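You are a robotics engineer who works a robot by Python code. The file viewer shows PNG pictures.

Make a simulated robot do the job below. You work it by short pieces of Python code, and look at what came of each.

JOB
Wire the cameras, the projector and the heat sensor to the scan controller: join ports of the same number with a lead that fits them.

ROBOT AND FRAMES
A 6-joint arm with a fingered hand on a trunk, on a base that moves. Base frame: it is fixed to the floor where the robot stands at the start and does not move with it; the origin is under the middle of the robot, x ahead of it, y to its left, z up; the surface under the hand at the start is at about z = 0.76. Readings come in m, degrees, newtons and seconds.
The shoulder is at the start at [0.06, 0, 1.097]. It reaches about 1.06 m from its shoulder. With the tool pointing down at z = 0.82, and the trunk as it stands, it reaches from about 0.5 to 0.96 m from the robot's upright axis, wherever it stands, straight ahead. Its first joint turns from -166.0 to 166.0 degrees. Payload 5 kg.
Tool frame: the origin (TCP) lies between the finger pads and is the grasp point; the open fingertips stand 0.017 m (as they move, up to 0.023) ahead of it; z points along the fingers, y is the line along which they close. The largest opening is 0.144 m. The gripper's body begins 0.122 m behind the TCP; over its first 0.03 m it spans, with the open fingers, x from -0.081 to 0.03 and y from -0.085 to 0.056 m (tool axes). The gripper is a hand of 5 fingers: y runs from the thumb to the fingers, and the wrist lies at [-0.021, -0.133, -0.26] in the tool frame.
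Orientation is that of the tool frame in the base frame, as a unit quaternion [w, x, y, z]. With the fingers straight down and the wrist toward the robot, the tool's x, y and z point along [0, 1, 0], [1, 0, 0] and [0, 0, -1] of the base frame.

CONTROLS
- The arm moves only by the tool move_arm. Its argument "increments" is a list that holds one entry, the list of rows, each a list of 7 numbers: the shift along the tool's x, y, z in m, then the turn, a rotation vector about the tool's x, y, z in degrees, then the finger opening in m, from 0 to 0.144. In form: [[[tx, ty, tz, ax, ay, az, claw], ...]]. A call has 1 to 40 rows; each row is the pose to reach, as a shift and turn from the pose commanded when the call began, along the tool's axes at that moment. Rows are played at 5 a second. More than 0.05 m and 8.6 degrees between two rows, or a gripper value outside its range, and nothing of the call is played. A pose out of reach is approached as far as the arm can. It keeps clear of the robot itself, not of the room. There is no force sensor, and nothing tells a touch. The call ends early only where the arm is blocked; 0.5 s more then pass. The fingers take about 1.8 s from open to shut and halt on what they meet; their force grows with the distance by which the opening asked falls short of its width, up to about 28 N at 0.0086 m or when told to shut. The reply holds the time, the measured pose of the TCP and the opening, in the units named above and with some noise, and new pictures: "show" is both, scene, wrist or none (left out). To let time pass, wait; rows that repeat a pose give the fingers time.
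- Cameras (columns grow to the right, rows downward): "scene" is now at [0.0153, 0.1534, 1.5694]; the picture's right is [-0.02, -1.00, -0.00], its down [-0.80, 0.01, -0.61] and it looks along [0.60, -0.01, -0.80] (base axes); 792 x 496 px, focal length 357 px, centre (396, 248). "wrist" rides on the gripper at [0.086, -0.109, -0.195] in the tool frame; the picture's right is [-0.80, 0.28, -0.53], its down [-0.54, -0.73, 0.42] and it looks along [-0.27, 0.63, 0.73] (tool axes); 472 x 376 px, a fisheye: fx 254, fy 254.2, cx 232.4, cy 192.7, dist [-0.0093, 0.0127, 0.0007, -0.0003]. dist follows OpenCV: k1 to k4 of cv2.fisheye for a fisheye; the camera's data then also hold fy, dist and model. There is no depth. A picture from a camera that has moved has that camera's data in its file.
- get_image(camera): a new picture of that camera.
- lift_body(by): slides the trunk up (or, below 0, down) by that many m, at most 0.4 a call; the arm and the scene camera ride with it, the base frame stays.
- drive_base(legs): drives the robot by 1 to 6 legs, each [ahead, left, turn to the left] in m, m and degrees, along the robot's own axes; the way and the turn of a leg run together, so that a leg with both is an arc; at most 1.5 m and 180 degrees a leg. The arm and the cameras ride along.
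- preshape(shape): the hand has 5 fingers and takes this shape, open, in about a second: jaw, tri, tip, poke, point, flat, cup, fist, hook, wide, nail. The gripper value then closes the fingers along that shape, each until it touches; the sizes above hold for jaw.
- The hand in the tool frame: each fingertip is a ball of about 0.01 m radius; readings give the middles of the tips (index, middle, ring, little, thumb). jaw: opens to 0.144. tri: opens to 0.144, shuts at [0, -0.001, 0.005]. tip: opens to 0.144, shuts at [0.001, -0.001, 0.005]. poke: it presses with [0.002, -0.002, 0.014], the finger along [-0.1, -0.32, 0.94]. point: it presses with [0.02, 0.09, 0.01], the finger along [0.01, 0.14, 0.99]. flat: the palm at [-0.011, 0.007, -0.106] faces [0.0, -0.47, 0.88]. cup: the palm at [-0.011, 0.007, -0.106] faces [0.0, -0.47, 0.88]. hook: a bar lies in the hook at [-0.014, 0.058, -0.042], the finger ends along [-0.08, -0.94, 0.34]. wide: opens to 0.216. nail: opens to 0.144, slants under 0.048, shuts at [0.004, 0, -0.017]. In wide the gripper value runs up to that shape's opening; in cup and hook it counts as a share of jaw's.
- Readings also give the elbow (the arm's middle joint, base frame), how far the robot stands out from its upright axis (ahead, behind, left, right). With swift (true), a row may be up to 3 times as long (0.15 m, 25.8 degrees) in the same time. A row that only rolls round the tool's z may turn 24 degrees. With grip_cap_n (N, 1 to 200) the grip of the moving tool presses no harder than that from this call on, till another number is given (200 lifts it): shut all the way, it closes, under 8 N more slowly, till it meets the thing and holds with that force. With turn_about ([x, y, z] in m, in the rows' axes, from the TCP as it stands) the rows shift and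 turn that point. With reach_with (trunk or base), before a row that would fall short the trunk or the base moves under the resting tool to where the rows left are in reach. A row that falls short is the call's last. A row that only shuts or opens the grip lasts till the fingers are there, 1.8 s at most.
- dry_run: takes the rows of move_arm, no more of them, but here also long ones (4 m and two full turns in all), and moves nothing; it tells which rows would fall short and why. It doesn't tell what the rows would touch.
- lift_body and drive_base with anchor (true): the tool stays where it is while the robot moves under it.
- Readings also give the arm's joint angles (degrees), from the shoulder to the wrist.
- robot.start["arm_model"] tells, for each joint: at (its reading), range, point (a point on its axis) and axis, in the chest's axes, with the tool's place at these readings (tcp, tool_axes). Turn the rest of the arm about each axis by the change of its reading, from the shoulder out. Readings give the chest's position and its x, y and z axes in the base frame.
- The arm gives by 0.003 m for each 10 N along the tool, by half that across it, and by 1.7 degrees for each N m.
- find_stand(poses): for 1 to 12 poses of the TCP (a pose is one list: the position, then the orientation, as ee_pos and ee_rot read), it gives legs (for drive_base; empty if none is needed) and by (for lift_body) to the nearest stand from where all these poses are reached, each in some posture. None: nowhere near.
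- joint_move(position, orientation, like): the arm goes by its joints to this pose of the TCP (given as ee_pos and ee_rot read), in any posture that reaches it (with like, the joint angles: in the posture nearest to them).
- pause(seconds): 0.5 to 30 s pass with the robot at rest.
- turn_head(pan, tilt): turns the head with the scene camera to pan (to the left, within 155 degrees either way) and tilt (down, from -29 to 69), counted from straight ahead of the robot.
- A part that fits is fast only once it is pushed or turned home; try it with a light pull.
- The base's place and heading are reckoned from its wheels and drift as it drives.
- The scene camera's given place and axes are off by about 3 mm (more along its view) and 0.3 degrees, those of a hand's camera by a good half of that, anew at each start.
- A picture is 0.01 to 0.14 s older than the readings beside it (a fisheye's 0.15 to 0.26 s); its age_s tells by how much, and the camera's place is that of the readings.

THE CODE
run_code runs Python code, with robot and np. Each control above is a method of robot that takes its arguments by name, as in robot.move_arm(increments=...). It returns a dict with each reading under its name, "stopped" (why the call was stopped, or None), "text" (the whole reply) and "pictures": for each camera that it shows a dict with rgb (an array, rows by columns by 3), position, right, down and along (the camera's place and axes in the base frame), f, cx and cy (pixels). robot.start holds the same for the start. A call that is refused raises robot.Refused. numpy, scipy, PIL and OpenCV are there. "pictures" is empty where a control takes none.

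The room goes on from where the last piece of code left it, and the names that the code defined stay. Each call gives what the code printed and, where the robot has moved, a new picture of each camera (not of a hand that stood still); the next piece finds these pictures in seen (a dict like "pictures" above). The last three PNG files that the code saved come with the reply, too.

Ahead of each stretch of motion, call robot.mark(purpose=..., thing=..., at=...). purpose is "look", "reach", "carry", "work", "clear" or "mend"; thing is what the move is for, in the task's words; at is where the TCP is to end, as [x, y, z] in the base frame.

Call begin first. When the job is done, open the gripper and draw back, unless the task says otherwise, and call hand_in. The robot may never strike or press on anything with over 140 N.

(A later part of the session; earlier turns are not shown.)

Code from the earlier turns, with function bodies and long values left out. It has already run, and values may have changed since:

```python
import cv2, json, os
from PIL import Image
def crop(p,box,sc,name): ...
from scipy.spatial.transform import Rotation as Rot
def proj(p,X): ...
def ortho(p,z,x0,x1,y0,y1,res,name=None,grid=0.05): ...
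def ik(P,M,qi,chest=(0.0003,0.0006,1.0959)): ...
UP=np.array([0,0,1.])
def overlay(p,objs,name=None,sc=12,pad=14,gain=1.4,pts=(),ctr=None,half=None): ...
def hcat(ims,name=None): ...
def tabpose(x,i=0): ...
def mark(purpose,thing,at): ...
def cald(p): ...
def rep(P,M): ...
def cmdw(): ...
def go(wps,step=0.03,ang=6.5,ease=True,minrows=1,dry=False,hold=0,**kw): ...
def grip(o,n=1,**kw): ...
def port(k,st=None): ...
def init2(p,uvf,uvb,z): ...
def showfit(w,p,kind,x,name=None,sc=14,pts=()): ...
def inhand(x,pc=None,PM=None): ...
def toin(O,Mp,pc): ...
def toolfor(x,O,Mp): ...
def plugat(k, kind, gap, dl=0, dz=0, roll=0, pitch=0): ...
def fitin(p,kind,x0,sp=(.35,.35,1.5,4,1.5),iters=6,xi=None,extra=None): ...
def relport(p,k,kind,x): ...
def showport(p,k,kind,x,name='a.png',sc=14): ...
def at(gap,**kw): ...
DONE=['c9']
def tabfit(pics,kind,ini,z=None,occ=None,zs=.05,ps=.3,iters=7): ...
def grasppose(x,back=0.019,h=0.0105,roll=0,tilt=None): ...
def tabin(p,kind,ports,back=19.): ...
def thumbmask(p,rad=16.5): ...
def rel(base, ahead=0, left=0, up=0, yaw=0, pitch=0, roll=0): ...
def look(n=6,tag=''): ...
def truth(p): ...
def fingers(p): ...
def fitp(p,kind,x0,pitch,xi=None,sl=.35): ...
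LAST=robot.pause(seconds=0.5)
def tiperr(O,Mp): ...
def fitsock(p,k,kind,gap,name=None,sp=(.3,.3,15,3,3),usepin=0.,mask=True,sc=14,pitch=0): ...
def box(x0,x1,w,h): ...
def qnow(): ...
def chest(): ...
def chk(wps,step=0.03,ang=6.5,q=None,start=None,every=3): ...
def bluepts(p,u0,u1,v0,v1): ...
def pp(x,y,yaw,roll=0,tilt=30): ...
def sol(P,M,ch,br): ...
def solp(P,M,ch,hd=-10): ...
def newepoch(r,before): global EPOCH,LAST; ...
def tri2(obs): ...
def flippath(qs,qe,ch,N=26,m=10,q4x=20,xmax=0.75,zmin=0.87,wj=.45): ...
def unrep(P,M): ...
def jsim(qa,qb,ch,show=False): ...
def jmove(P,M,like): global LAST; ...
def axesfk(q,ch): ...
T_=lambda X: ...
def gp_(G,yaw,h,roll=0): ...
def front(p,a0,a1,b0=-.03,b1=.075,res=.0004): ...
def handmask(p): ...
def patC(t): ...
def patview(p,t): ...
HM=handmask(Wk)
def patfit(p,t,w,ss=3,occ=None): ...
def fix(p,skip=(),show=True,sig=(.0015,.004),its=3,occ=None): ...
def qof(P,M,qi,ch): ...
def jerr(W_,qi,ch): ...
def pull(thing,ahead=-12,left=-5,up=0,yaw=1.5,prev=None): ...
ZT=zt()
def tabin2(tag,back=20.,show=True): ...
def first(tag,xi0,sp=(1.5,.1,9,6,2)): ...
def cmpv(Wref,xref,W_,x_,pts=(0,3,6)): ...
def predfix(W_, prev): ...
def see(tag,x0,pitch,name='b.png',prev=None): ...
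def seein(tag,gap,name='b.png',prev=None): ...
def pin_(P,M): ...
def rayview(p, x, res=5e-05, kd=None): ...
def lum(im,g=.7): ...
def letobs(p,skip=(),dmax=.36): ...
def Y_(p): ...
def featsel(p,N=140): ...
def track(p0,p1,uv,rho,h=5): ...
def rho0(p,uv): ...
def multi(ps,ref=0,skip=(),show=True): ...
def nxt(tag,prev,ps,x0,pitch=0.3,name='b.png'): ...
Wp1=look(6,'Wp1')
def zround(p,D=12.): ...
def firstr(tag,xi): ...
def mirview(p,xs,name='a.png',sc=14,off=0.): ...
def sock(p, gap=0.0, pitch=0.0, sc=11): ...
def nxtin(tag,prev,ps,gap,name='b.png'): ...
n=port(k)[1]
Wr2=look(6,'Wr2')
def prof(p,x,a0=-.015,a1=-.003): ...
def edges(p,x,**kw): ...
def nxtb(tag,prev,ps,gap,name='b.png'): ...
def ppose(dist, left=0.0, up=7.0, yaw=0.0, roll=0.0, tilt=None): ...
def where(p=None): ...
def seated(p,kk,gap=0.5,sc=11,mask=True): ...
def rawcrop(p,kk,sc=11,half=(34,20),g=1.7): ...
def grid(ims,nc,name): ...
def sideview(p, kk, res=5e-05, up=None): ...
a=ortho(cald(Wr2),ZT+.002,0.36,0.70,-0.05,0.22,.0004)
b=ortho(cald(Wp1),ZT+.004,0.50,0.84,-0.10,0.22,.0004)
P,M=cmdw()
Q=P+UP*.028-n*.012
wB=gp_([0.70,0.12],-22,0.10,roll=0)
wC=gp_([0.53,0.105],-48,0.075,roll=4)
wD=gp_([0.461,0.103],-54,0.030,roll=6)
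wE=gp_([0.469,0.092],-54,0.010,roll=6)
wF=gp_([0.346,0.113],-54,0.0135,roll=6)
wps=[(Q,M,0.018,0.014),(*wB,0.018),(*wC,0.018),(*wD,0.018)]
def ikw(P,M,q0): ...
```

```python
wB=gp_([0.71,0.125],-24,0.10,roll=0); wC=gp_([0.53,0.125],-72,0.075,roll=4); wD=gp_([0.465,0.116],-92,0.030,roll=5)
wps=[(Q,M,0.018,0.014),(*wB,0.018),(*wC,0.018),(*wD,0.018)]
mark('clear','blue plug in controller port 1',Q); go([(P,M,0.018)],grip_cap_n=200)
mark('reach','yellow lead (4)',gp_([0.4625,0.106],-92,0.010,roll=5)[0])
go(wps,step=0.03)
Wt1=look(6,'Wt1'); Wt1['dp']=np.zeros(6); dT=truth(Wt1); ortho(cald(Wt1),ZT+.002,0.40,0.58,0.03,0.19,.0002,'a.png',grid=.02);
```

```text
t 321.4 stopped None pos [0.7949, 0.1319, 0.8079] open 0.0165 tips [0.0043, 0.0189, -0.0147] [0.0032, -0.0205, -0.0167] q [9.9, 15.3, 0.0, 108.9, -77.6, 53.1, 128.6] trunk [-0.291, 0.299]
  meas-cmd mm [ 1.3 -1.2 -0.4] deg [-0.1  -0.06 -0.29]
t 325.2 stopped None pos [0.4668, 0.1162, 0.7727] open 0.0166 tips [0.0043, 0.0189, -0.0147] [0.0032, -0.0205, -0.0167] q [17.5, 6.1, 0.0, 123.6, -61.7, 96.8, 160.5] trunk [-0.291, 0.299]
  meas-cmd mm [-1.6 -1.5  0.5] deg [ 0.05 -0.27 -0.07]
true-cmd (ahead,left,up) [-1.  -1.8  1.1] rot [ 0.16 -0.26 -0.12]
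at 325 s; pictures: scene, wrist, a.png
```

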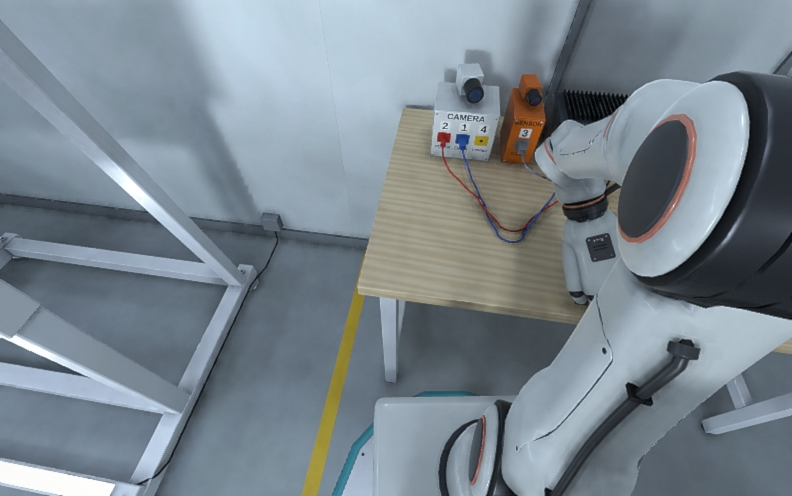

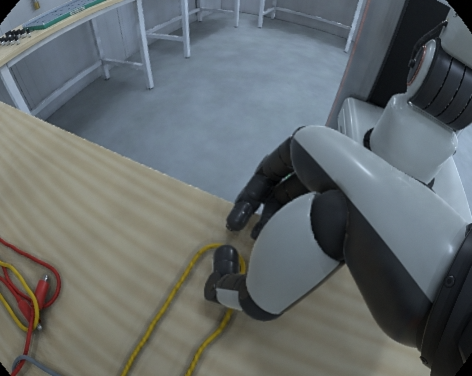

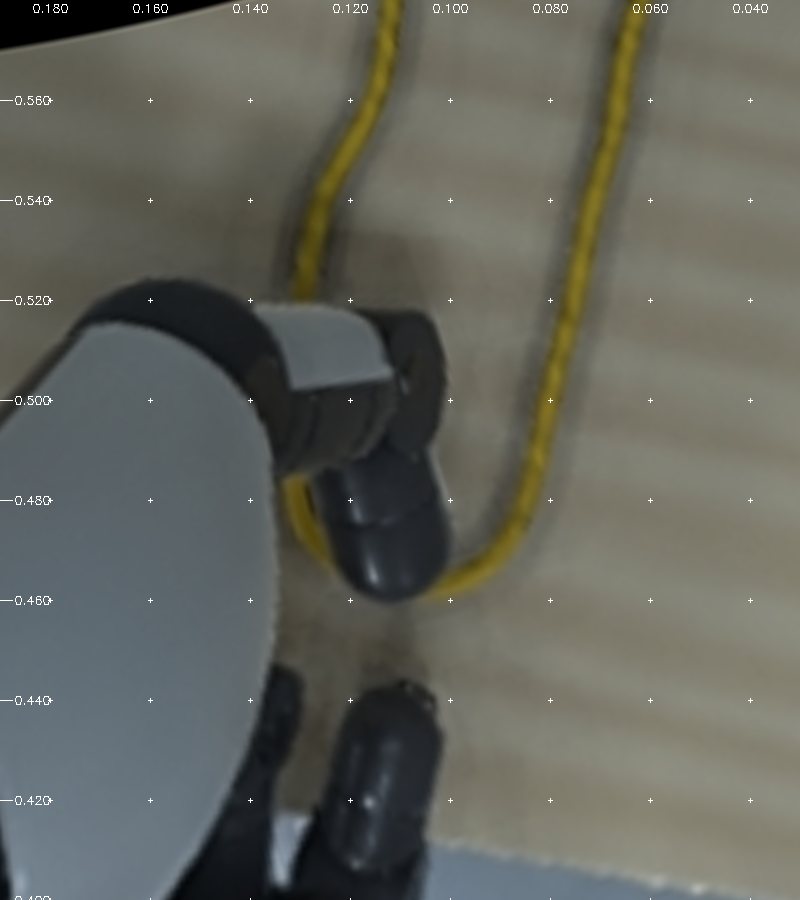

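```python
wE=gp_([0.4635,0.110],-92,0.010,roll=5)
go([(*wE,0.018)],step=0.010); grip(0.0,grip_cap_n=10)
wF=gp_([0.45,0.112],-92,0.0145,roll=5); wG=gp_([0.343,0.128],-93,0.0145,roll=5)
mark('work','yellow lead (4)',wG[0]); go([(*wF,0.),(*wG,0.)],step=0.016)
Wt2=look(5,'Wt2')
```

```text
t 326.6 stopped None pos [0.466, 0.1116, 0.7558] open 0.0181 tips [0.0039, 0.0181, -0.0171] [0.0032, -0.0205, -0.0167] q [18.3, 8.2, 0.0, 124.1, -61.1, 94.1, 162.5] trunk [-0.291, 0.299]
  meas-cmd mm [-0.9 -0.1  3.6] deg [ 0.14  0.12 -0.17]
t 327.9 stopped None pos [0.4663, 0.1119, 0.7552] open 0.0 tips [0.0052, 0.008, -0.0178] [0.0035, -0.0097, -0.0172] q [18.3, 8.2, 0.0, 124.1, -61.0, 93.7, 162.7] trunk [-0.291, 0.299]
  meas-cmd mm [-0.6  0.2  3. ] deg [ 0.15 -0.17 -0.  ]
t 330.9 stopped None pos [0.3471, 0.1306, 0.7575] open 0.0 tips [0.0044, 0.0077, -0.0161] [0.0029, -0.0098, -0.0163] q [22.3, -9.1, 0.0, 143.1, -61.7, 90.6, 162.9] trunk [-0.291, 0.299]
  meas-cmd mm [0.8 0.8 0.8] deg [ 0.18  0.22 -0.03]
at 331 s; pictures: scene, wrist
```

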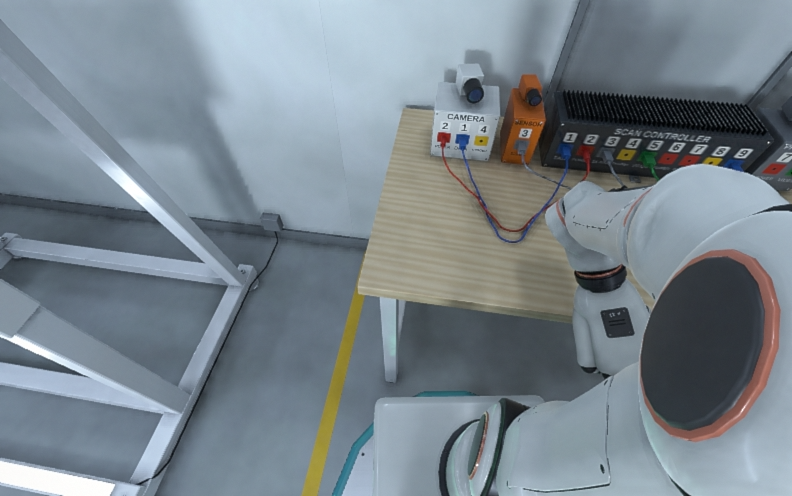

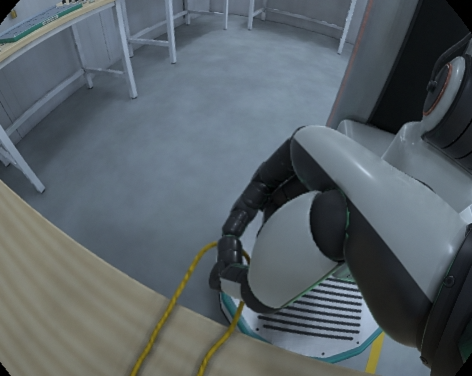

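```python
P,M=cmdw()
wA=gp_([0.36,0.128],-92,0.040,roll=4); wB=gp_([0.48,0.125],-62,0.07,roll=2); wC=gp_([0.565,0.122],-22,0.055,roll=0); wD=gp_([0.582,0.118],-13,0.040)
wps=[(*wA,0.018),(*wB,0.018),(*wC,0.018),(*wD,0.018)]
q=chk(wps,step=0.03,every=2)
```

```text
0 [0.349 0.122 0.769] [ 22. -10.   0. 142. -63.  93. 161.] 
2 [0.389 0.122 0.795] [ 18. -10.   0. 138. -66.  96. 154.] 
4 [0.443 0.121 0.808] [ 14.  -9.   0. 135. -69.  94. 149.] 
6 [0.486 0.12  0.812] [ 12.  -8.   0. 134. -71.  88. 145.] 
8 [0.516 0.12  0.81 ] [ 11.  -9.   0. 135. -73.  79. 142.] 
10 [0.54  0.119 0.806] [ 12. -11.   0. 138. -74.  69. 139.] 
12 [0.563 0.119 0.799] [ 15. -12.   0. 140. -76.  57. 136.] 
14 [0.584 0.116 0.786] [ 19. -11.   0. 142. -79.  44. 136.] 
15 [0.587 0.116 0.782] [ 20. -11.   0. 142. -80.  42. 137.] 
rows 16 max joint step 6.9
at 331 s; pictures: none, as the robot has not moved
```

```python
mark('clear','yellow lead (4)',wA[0]); go([(P,M,0.016)],grip_cap_n=200)
mark('reach','yellow plug (4)',gp_([0.615,0.11],-12,0.0105)[0])
go(wps,step=0.03)
k='d4'; kind='yellow'; n=port(k)[1]; lft=np.cross(UP,n)
Wt3=look(6,'Wt3'); Wt3['dp']=np.zeros(6); fix(Wt3); dT=truth(Wt3); crop(Wt3,(100,120,300,300),7,'a.png')
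```

```text
t 332.2 stopped None pos [0.3471, 0.1307, 0.7576] open 0.016 tips [0.0046, 0.0189, -0.0157] [0.0031, -0.0192, -0.0184] q [22.3, -9.1, 0.0, 143.1, -61.7, 90.6, 162.9] trunk [-0.291, 0.299]
  meas-cmd mm [0.8 0.9 0.9] deg [ 0.18  0.22 -0.03]
t 335.9 stopped None pos [0.5938, 0.1221, 0.7812] open 0.0174 tips [0.0033, 0.0201, -0.0151] [0.0024, -0.02, -0.0179] q [19.4, -10.6, 0.0, 142.0, -80.0, 41.9, 137.0] trunk [-0.291, 0.299]
  meas-cmd mm [ 3.4 -0.6 -1. ] deg [0.11 0.01 0.24]
fix Wt3 4 dp [ 0.55  1.88 -0.25] [ 0.21  0.14 -0.16] pinch sd [0.5  0.41 0.71] px rms 0.01 []
true-cmd (ahead,left,up) [ 1.02  1.03 -0.02] rot [-0.03  0.07  0.15]
at 336 s; pictures: scene, wrist, a.png
```

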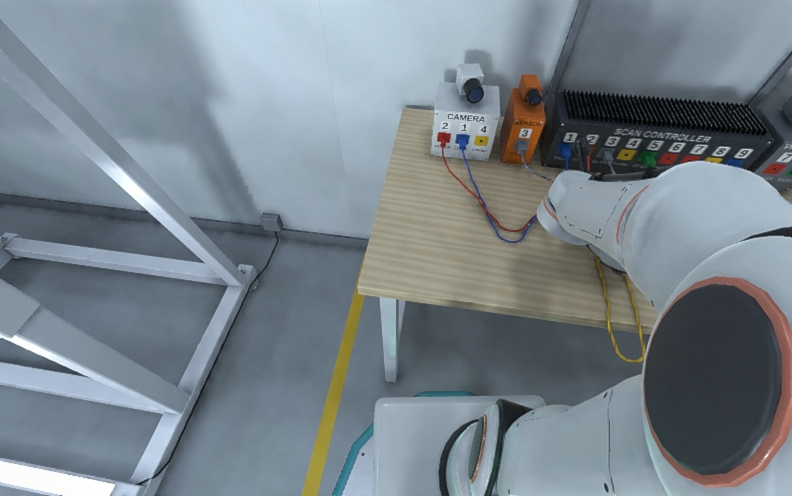

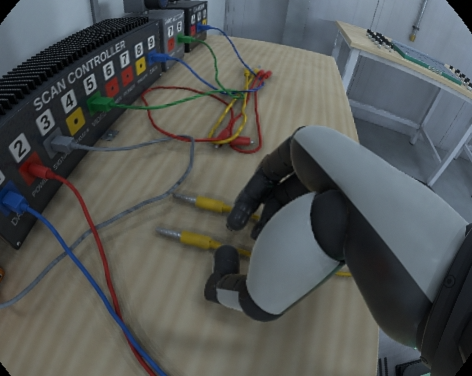

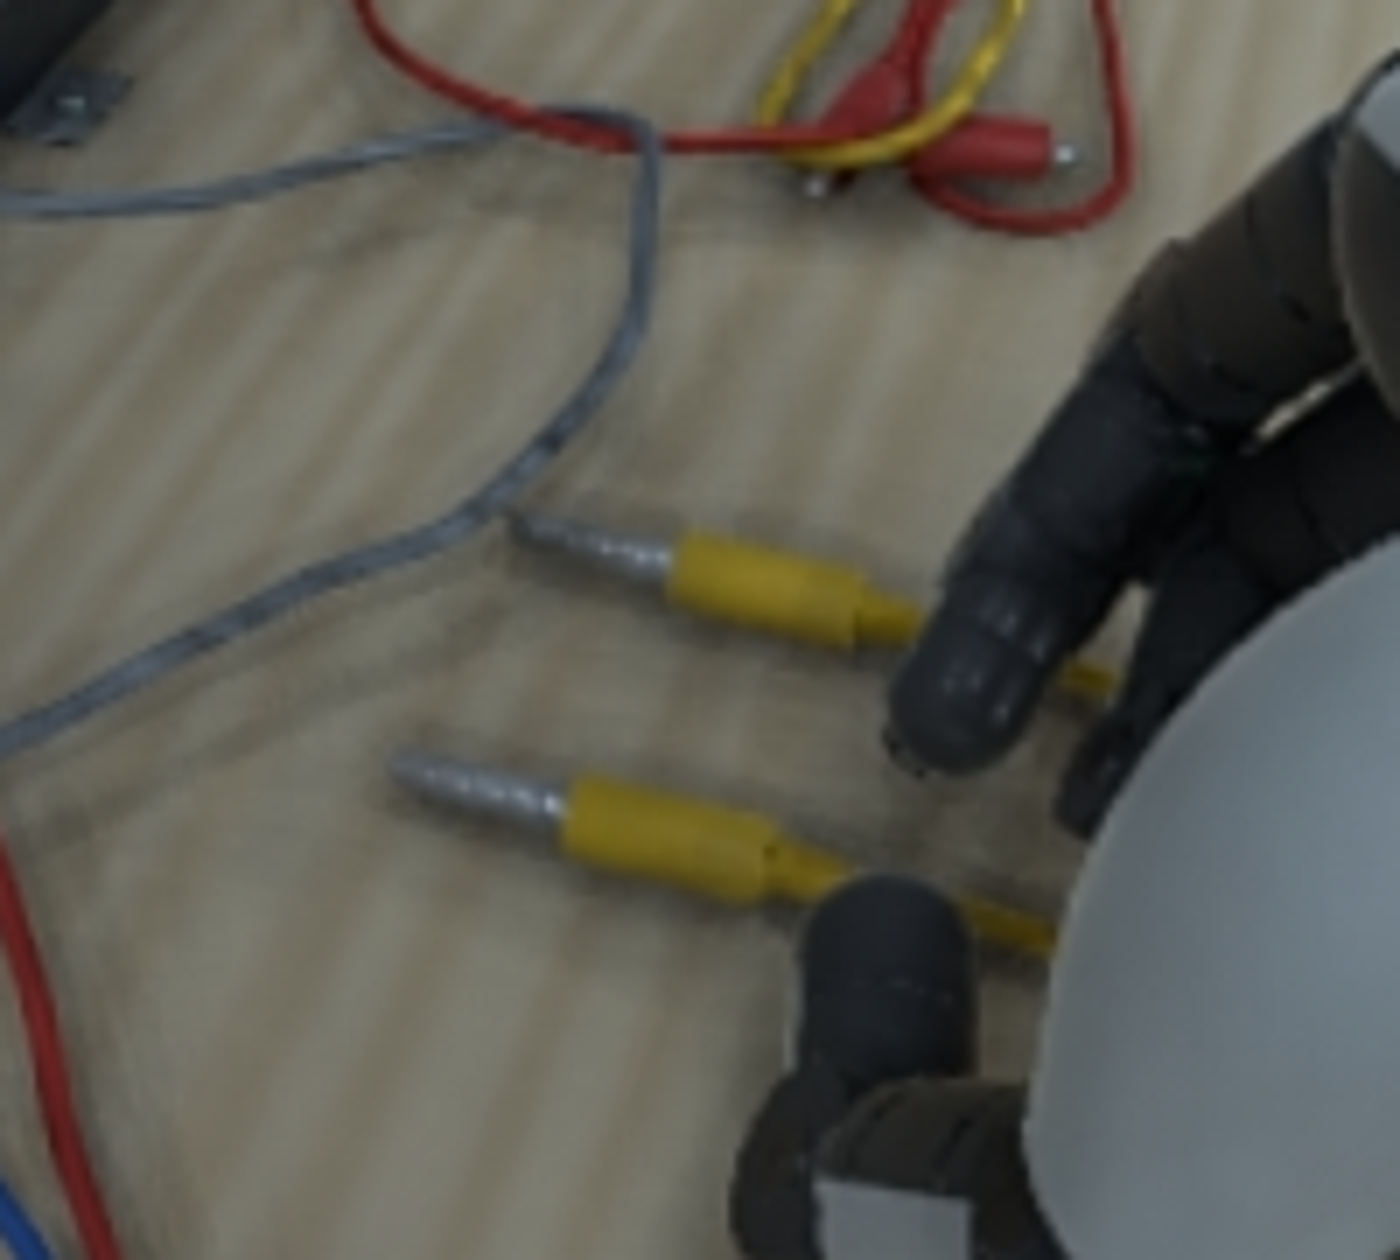

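```python
fix(Wt3,dmax=.45); dT=truth(Wt3); w=cald(Wt3)
iy,L_=init2(w,(100+572/7,120+812/7),(100+768/7,120+865/7),ZT+.006); print(L_)
iz,L_=init2(w,(100+675/7,120+565/7),(100+858/7,120+615/7),ZT+.006); print(L_)
xy1=tabfit([w],'yellow',iy,occ=[thumbmask(Wt3)]); xy2=tabfit([w],'yellow',iz,occ=[HM])
overlay(w,[('yellow',*tabpose(xy1)),('yellow',*tabpose(xy2))],'a.png',sc=14,pad=8,gain=1.7)
```

```text
fix Wt3 12 dp [ 0.27  1.85 -0.51] [ 0.19  0.2  -0.15] pinch sd [0.31 0.12 0.35] px rms 0.01 []
true-cmd (ahead,left,up) [1.04 1.26 0.16] rot [-0.02  0.11  0.1 ]
0.030008980072436322
0.030848734409206467
yellow table pose [633.14 103.87 765.91 -10.49  -0.01] sd [0.06 0.05 0.05 0.2  0.29] rms 0.51
yellow table pose [624.37  56.92 765.91 -11.01   0.08] sd [0.07 0.07 0.05 0.29 0.3 ] rms 0.51
at 336 s; pictures: a.png
```

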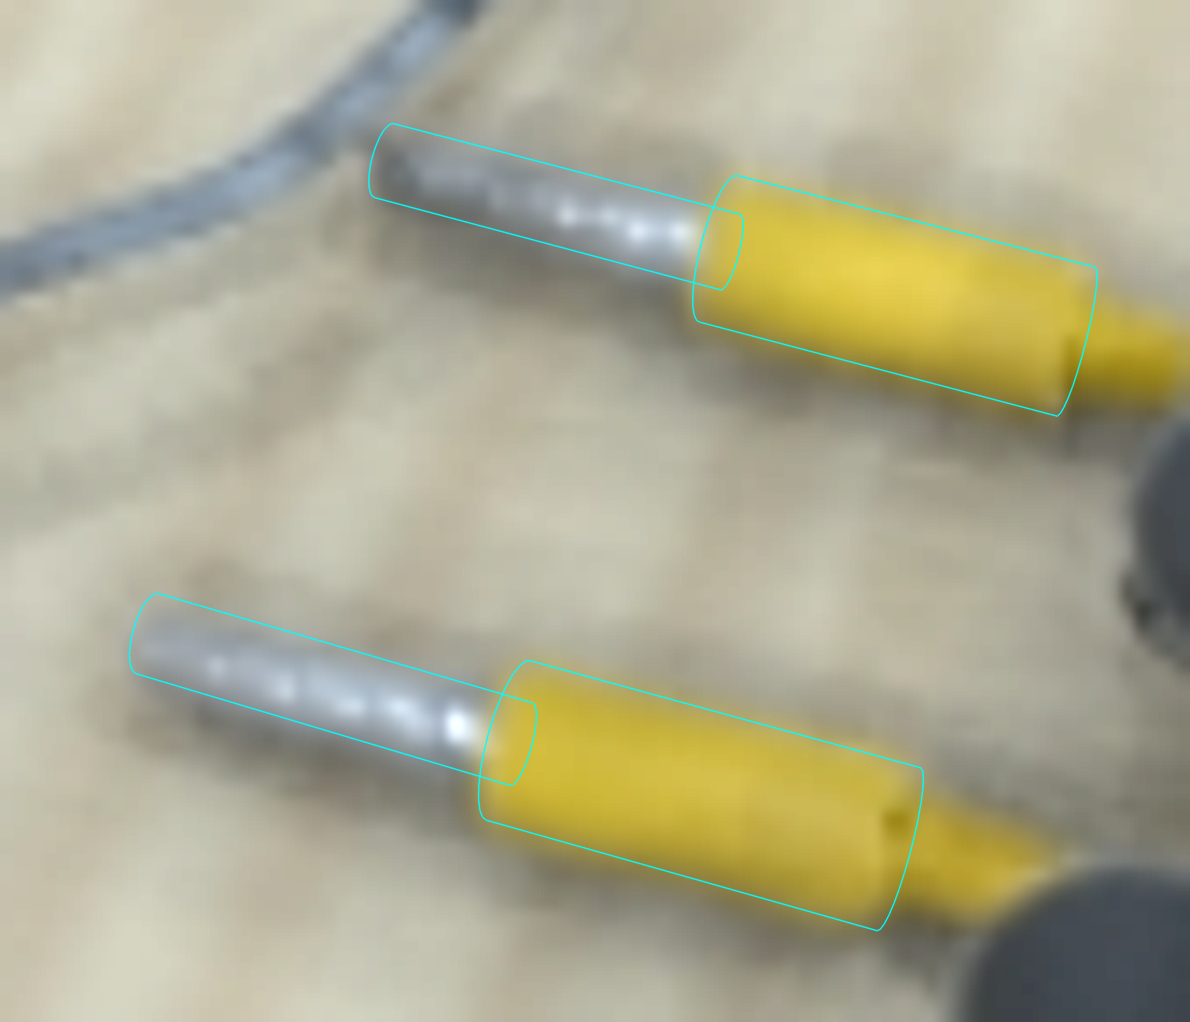

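```python
off=-np.r_[dT[:2]*.4,0]
wA=grasppose(xy1,back=0.025,h=0.024,roll=-4); P1,M1=grasppose(xy1,back=0.0205,h=0.0103,roll=-4)
go([(wA[0]+off,wA[1],0.017),(P1+off,M1,0.017,0.007)],step=0.016)
grip(0.0,grip_cap_n=13)
Wt4=look(8,'Wt4'); Wt4['dp']=np.zeros(6); fix(Wt4,dmax=.45); truth(Wt4); xi0=tabin(Wt4,kind,[],21.); print([c.round(2) for c in fingers(Wt4)]); showfit(cald(Wt4),Wt4,kind,xi0,'b.png',sc=14)
```

```text
t 337.6 stopped None pos [0.6217, 0.1097, 0.7578] open 0.0178 tips [0.0041, 0.0191, -0.0165] [0.0024, -0.02, -0.0179] q [17.8, -1.7, 0.0, 139.7, -94.6, 43.3, 149.6] trunk [-0.291, 0.299]
  meas-cmd mm [ 0.9 -1.2  5.1] deg [-0.89  0.13 -0.04]
t 338.9 stopped None pos [0.6226, 0.1123, 0.7552] open 0.0069 tips [0.0052, 0.0118, -0.0171] [0.0034, -0.0144, -0.0189] q [18.1, -1.7, 0.0, 139.7, -94.0, 42.5, 149.5] trunk [-0.291, 0.299]
  meas-cmd mm [1.8 1.4 2.5] deg [-0.17 -0.19 -0.19]
fix Wt4 14 dp [ 0.17  1.76 -1.16] [ 0.24 -0.07  0.05] pinch sd [0.24 0.08 0.27] px rms 0.01 []
true-cmd (ahead,left,up) [1.12 1.   3.22] rot [-0.25 -0.17 -0.12]
yellow table pose [634.1  104.83 765.92  -9.93  -0.03] sd [0.05 0.05 0.05 0.22 0.28] rms 0.53
in hand (table) [20.55  0.96 -7.37  0.7  -0.15  4.25]
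[array([227.54, 251.26]), array([233.38, 227.12])]
at 339 s; pictures: scene, wrist, b.png
```

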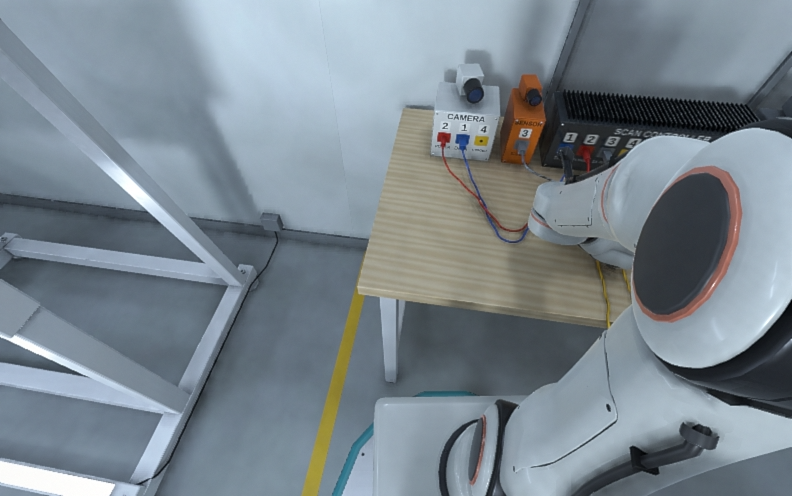

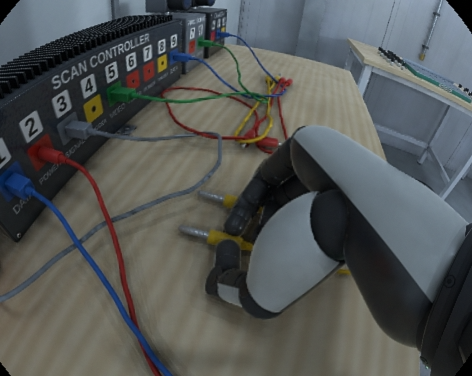

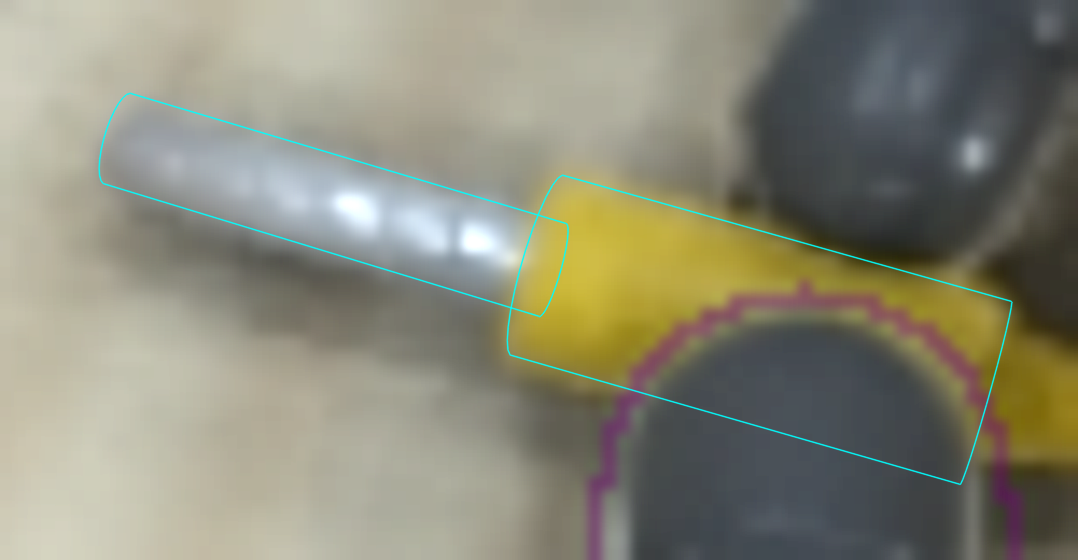

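```python
xi=xi0.copy(); xi[1]=.6; xi[2]=-8.3; xi[4]=0.; xi[3]=1.; xi[5]=0
RL=10
Pt,Mt=toolfor(xi,*plugat(k,kind,0.012,roll=RL))
wA=gp_([0.616,0.110],-10,0.030,roll=-3); wB=gp_([0.645,0.16],-10,0.085,roll=1); wC=gp_([0.72,0.27],-10,0.098,roll=6); wD=gp_([0.775,0.322],-10.5,0.080,roll=9)
wps=[(*wA,0.,0.010),(*wB,0.),(*wC,0.),(*wD,0.),(Pt,Mt,0.)]
q=chk(wps,step=0.022,every=3); q=chk([(*toolfor(xi,*plugat(k,kind,-0.037,roll=RL)),0)],q=q,start=(Pt,Mt))
```

```text
0 [0.618 0.104 0.756] [ 19.  -2.   0. 140. -93.  42. 149.] 
3 [0.628 0.118 0.793] [ 17.  -6.   0. 137. -81.  43. 136.] 
6 [0.655 0.166 0.829] [ 10.  -8.   0. 132. -71.  51. 126.] 
9 [0.688 0.218 0.837] [  3.  -5.   0. 126. -68.  57. 126.] 
12 [0.726 0.27  0.84 ] [ -3.   0.   0. 120. -66.  62. 127.] 
15 [0.769 0.319 0.827] [ -8.   8.   0. 112. -64.  64. 129.] 
18 [0.806 0.324 0.809] [ -7.  14.   0. 106. -62.  62. 130.] 
rows 19 max joint step 5.7
0 [0.83  0.32  0.809] [ -6.  17.   0. 102. -62.  63. 128.] 
1 [0.854 0.315 0.809] [ -6.  21.   0.  97. -61.  64. 126.] 
rows 2 max joint step 4.9
at 339 s; pictures: none, as the robot has not moved
```

```python
mark('carry','yellow plug to camera port 4',toolfor(xi,*plugat(k,kind,-0.0295,roll=RL))[0])
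go(wps,step=0.022)
Wu1=look(10,'Wu1'); Wu1['dp']=np.zeros(6); fix(Wu1); truth(Wu1); print([c.round(2) for c in fingers(Wu1)])
x0=xi.copy()
for yw in (-4,0,4):
    x_=fitp(Wu1,kind,x0,0.,xi=x0+[0,0,0,yw,0,0],sl=3)
x1=fitp(Wu1,kind,x0,0.,xi=x_,sl=3); relport(Wu1,k,kind,x1); showport(Wu1,k,kind,x1,'b.png',sc=12)
```

```text
t 343.8 stopped None pos [0.8102, 0.3306, 0.8079] open 0.0043 tips [0.0046, 0.0123, -0.0159] [0.0038, -0.015, -0.0179] q [-7.4, 13.9, 0.0, 106.5, -62.5, 62.4, 129.9] trunk [-0.291, 0.299]
  meas-cmd mm [ 0.9 -0.1 -1.5] deg [ 0.02 -0.11  0.13]
fix Wu1 9 dp [-1.02  2.12  1.99] [0.01 0.14 0.16] pinch sd [0.05 0.03 0.09] px rms 0.03 []
true-cmd (ahead,left,up) [ 0.98 -0.45 -2.17] rot [-0.23  0.01  0.03]
[array([227.05, 250.89]), array([232.13, 226.95])]
in hand [21.26  1.25 -8.3  -1.82  0.01  0.02] rms 0.50 du -5.08
in hand [21.28  1.22 -8.3  -1.71  0.01  0.01] rms 0.50 du -5.08
in hand [21.28  1.21 -8.3  -1.61  0.01  0.02] rms 0.51 du -5.08
in hand [21.29  1.22 -8.3  -1.73  0.01  0.02] rms 0.50 du -5.08
tip: ahead -10.33 left -2.23 up -2.49  ypr [-2.67 -0.47  9.77]
at 344 s; pictures: scene, wrist, b.png
```

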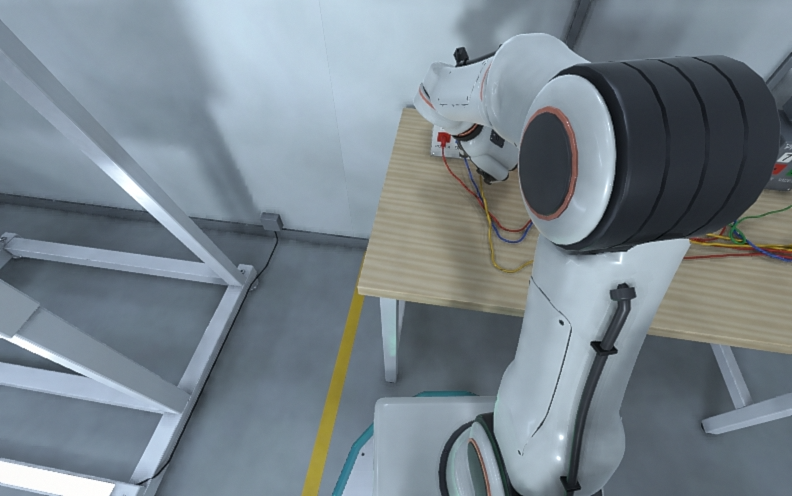

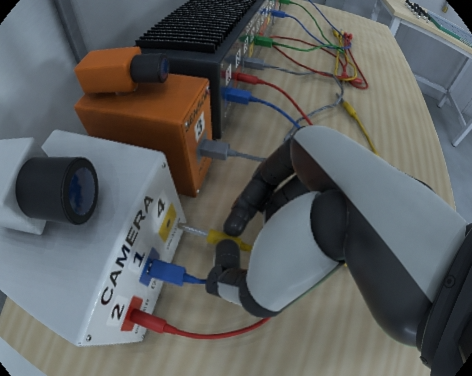

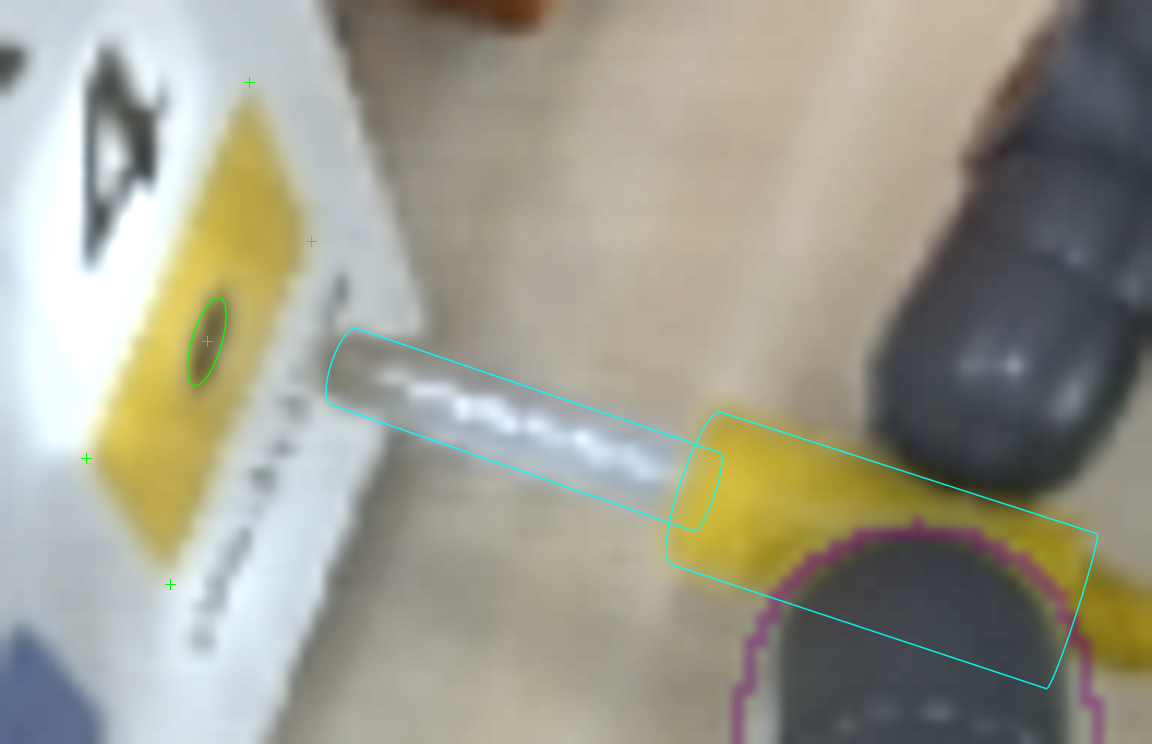

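```python
def rayv2(p,x,a0=-.036,a1=.036,res=.00005):
    w=cald(p); O,M=inhand(x,w); a=M[:,0]; d=w['position']-O; d-=a*(d@a); d/=np.linalg.norm(d); b=np.cross(d,a)
    A,B=np.meshgrid(np.arange(a0,a1,res),np.arange(.008,-.008,-res)); X=O+A[...,None]*a+B[...,None]*b
    uv=proj(w,X).astype(np.float32); im=cv2.remap(w['rgb'].astype(np.float32),uv[...,0],uv[...,1],cv2.INTER_CUBIC)
    m=im[:,int((.02-a0)/res):].reshape(-1,3).mean(0); im=np.clip((im-m)*3+140,0,255).astype(np.uint8).copy()
    for xx in (-30,0,29.5):
        c=int((xx*1e-3-a0)/res)
        for r0 in range(0,im.shape[0],24): cv2.line(im,(c,r0),(c,r0+4),(255,0,255),1)
    return im
xp=fitp(Wu1,kind,x1,4.,sl=3)
Image.fromarray(np.vstack([rayv2(Wt3,toin(*tabpose(xy1),cald(Wt3))),rayv2(Wt4,xi0),rayv2(Wu1,x1),rayv2(Wu1,xp)])).save('a.png')
print(fitin(Wt4,kind,xi0,sp=(1.5,.1,9,30,2),iters=10)); print(fitin(Wu1,kind,x1,sp=(1.5,.1,9,30,2),iters=10)); print(fitin(Wu1,kind,x1,xi=xp,sp=(1.5,.1,9,30,2),iters=10))
```

```text
in hand [21.39  1.25 -8.31  0.26  4.    0.07] rms 0.49 du -5.08
in hand [20.53  0.96 -7.37 -0.16 -1.78  4.39] rms 0.53
[20.53234512  0.96092305 -7.37335777 -0.16174109 -1.77850216  4.392947  ]
in hand [21.39  1.25 -8.31  0.25  3.98  0.16] rms 0.49
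[21.38714194  1.25341869 -8.30764983  0.25186454  3.98171096  0.16027068]
in hand [21.39  1.25 -8.31  0.25  3.98  0.16] rms 0.49
[21.38723285  1.25357067 -8.30764991  0.25261047  3.98391116  0.16035473]
at 344 s; pictures: a.png
```

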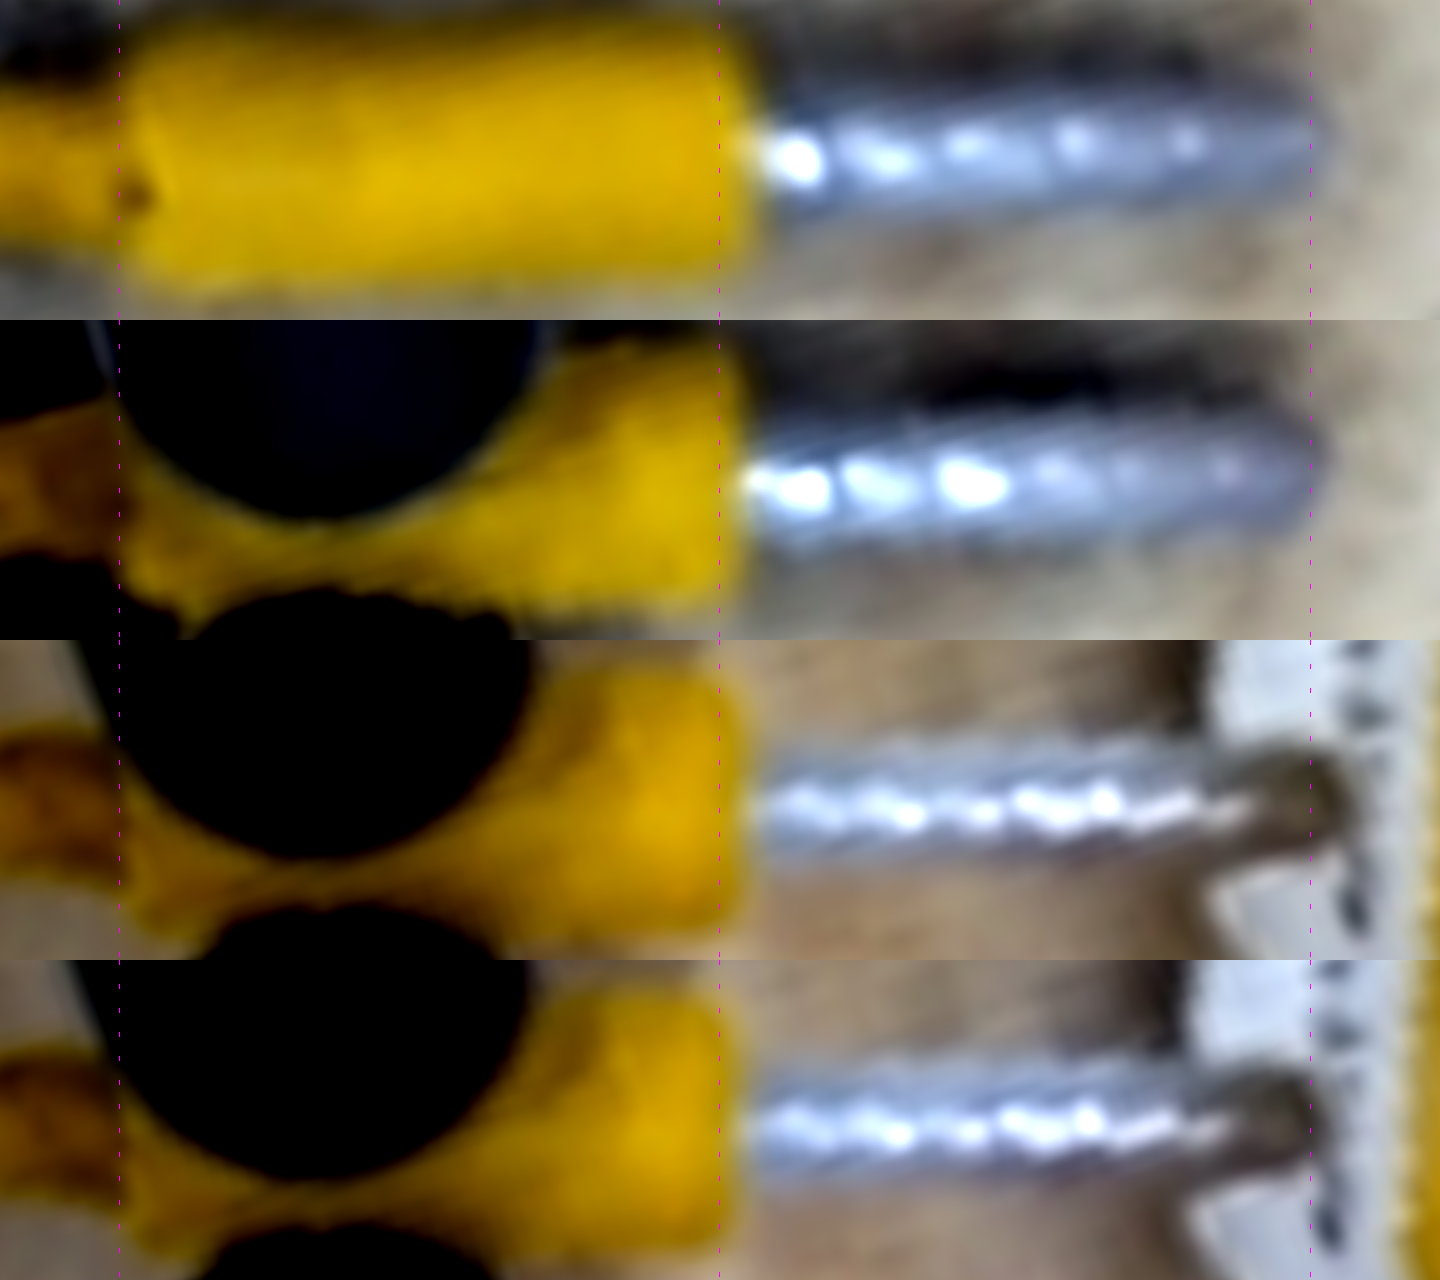

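```python
PT=3.3; x1=fitp(Wu1,kind,x1,PT,sl=3); O,Mp=relport(Wu1,k,kind,x1); REF=(O,Mp,cmdw())
P,M=at(0.003,roll=RL,dz=-.0008); go([(P,M,0.)],step=0.005,hold=1)
Wu2=look(10,'Wu2'); Wu2['dp']=np.zeros(6); predfix(Wu2,Wu1); multi([Wu1,Wu2],ref=1)
x2=fitp(Wu2,kind,x1,PT,sl=3); O,Mp=relport(Wu2,k,kind,x2); REF=(O,Mp,cmdw()); showport(Wu2,k,kind,x2,'b.png',sc=14); xf=fitin(Wu2,kind,x2,sp=(1.5,.1,9,30,2),iters=10)
Image.fromarray(np.vstack([rayv2(Wt4,xi0),rayv2(Wu1,x1),rayv2(Wu2,x2)])).save('a.png')
```

```text
in hand [21.36  1.24 -8.31 -0.06  3.3   0.06] rms 0.50 du -5.08
tip: ahead -10.29 left -1.25 up 0.64  ypr [-1.58  3.07  9.84]
t 344.7 stopped None pos [0.818, 0.33, 0.8106] open 0.0043 tips [0.0046, 0.0123, -0.0159] [0.0038, -0.015, -0.0179] q [-6.3, 15.4, 0.0, 102.9, -59.4, 64.1, 122.7] trunk [-0.291, 0.299]
  meas-cmd mm [2.  0.4 0.2] deg [ 0.08 -0.15  0.02]
used [99] med|e| 0.32 letter med 0.45 [9, 8]
Wu1 sd [0.04 0.03 0.08] true-cmd (ahead,left,up) [ 0.92 -0.45 -2.06] rot [-0.17  0.1   0.05]
Wu2 sd [0.04 0.03 0.08] true-cmd (ahead,left,up) [ 0.47 -0.39 -1.74] rot [-0.15 -0.28 -0.07]
in hand [21.34  1.22 -8.31 -0.15  3.29  0.11] rms 0.50 du -5.17
tip: ahead -3.38 left -0.16 up -0.09  ypr [-0.2   0.26 10.13]
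in hand [21.28  1.26 -8.32 -1.58  0.73  0.16] rms 0.5
at 345 s; pictures: scene, wrist, b.png, a.png
```

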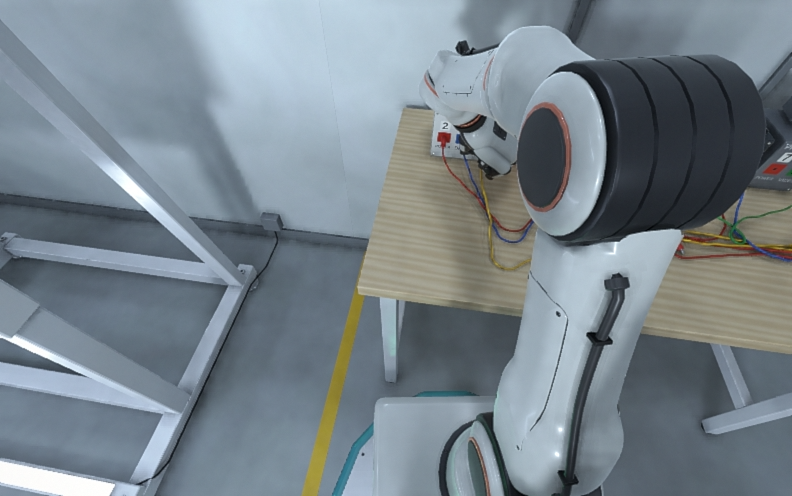

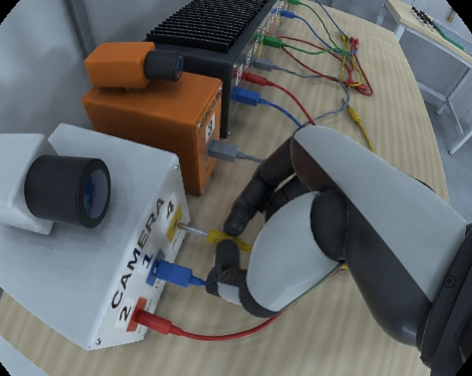

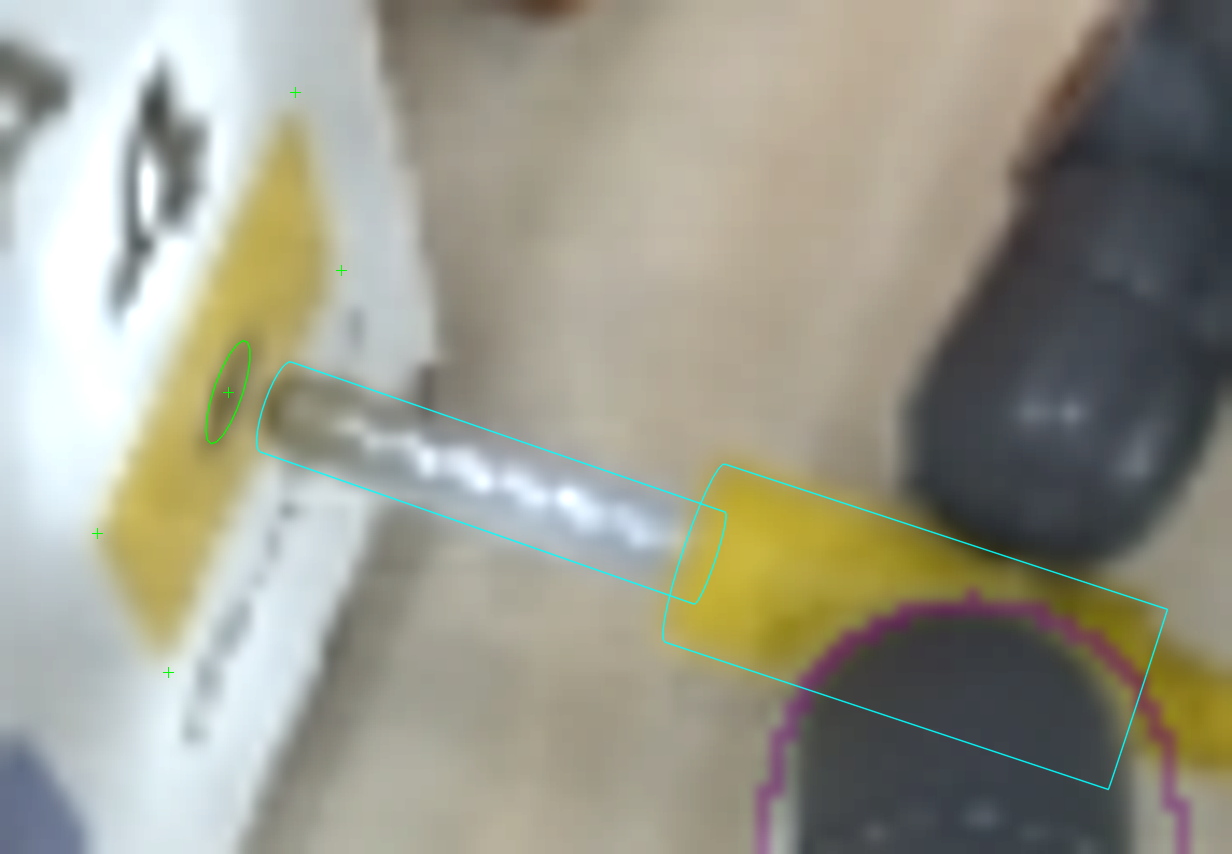

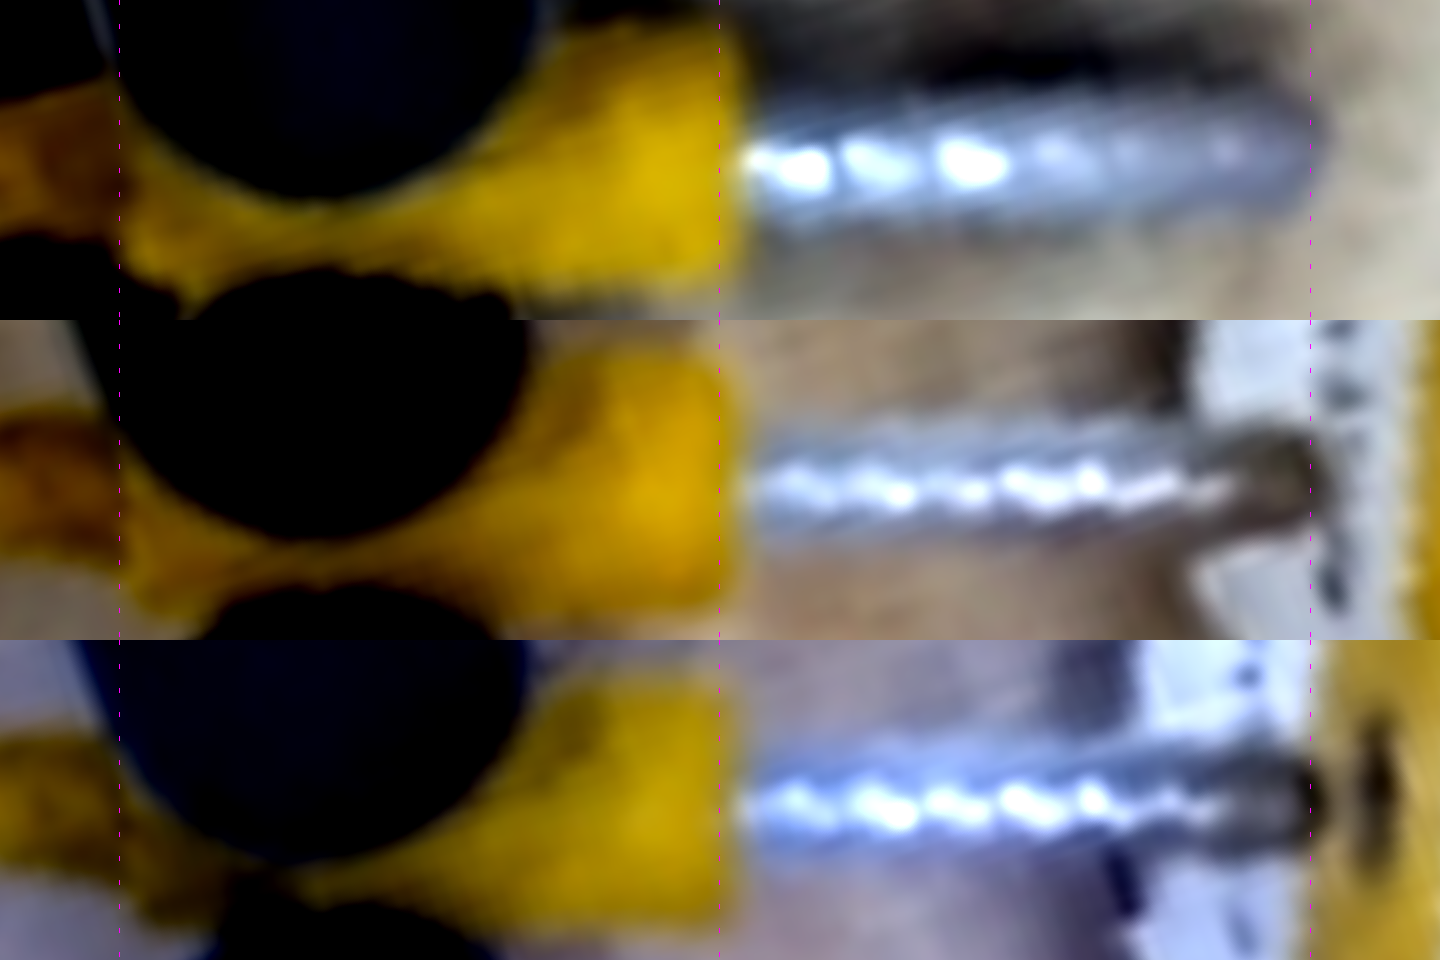

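```python
b=cmdw(); mark('work','yellow plug into camera port 4',b[0]+n*.033)
go([(*rel(b,ahead=2.5,left=0.35,up=0.4),0.),(*rel(b,ahead=8,left=0.6,up=0.4),0.)],step=0.002,hold=1)
PT=2.8
Wu3,x3,REF=nxt('Wu3',Wu2,[Wu1,Wu2],x2,PT)
```

```text
t 346.4 stopped None pos [0.8247, 0.328, 0.8098] open 0.0043 tips [0.0046, 0.0123, -0.0159] [0.0038, -0.015, -0.0179] q [-6.2, 16.5, 0.0, 101.4, -59.3, 64.4, 122.2] trunk [-0.291, 0.299]
  meas-cmd mm [ 0.7 -0.8 -1. ] deg [ 0.1  -0.04  0.03]
true-cmd (ahead,left,up) [ 0.03  0.04 -1.1 ] rot [ 0.01 -0.17 -0.04]
in hand [21.27  1.3  -8.33 -1.21  2.77  0.14] rms 0.51 du -5.32
tip: ahead 4.07 left 0.16 up 0.23  ypr [-1.11 -0.56 10.25]
at 346 s; pictures: scene, wrist, b.png, a.png
```

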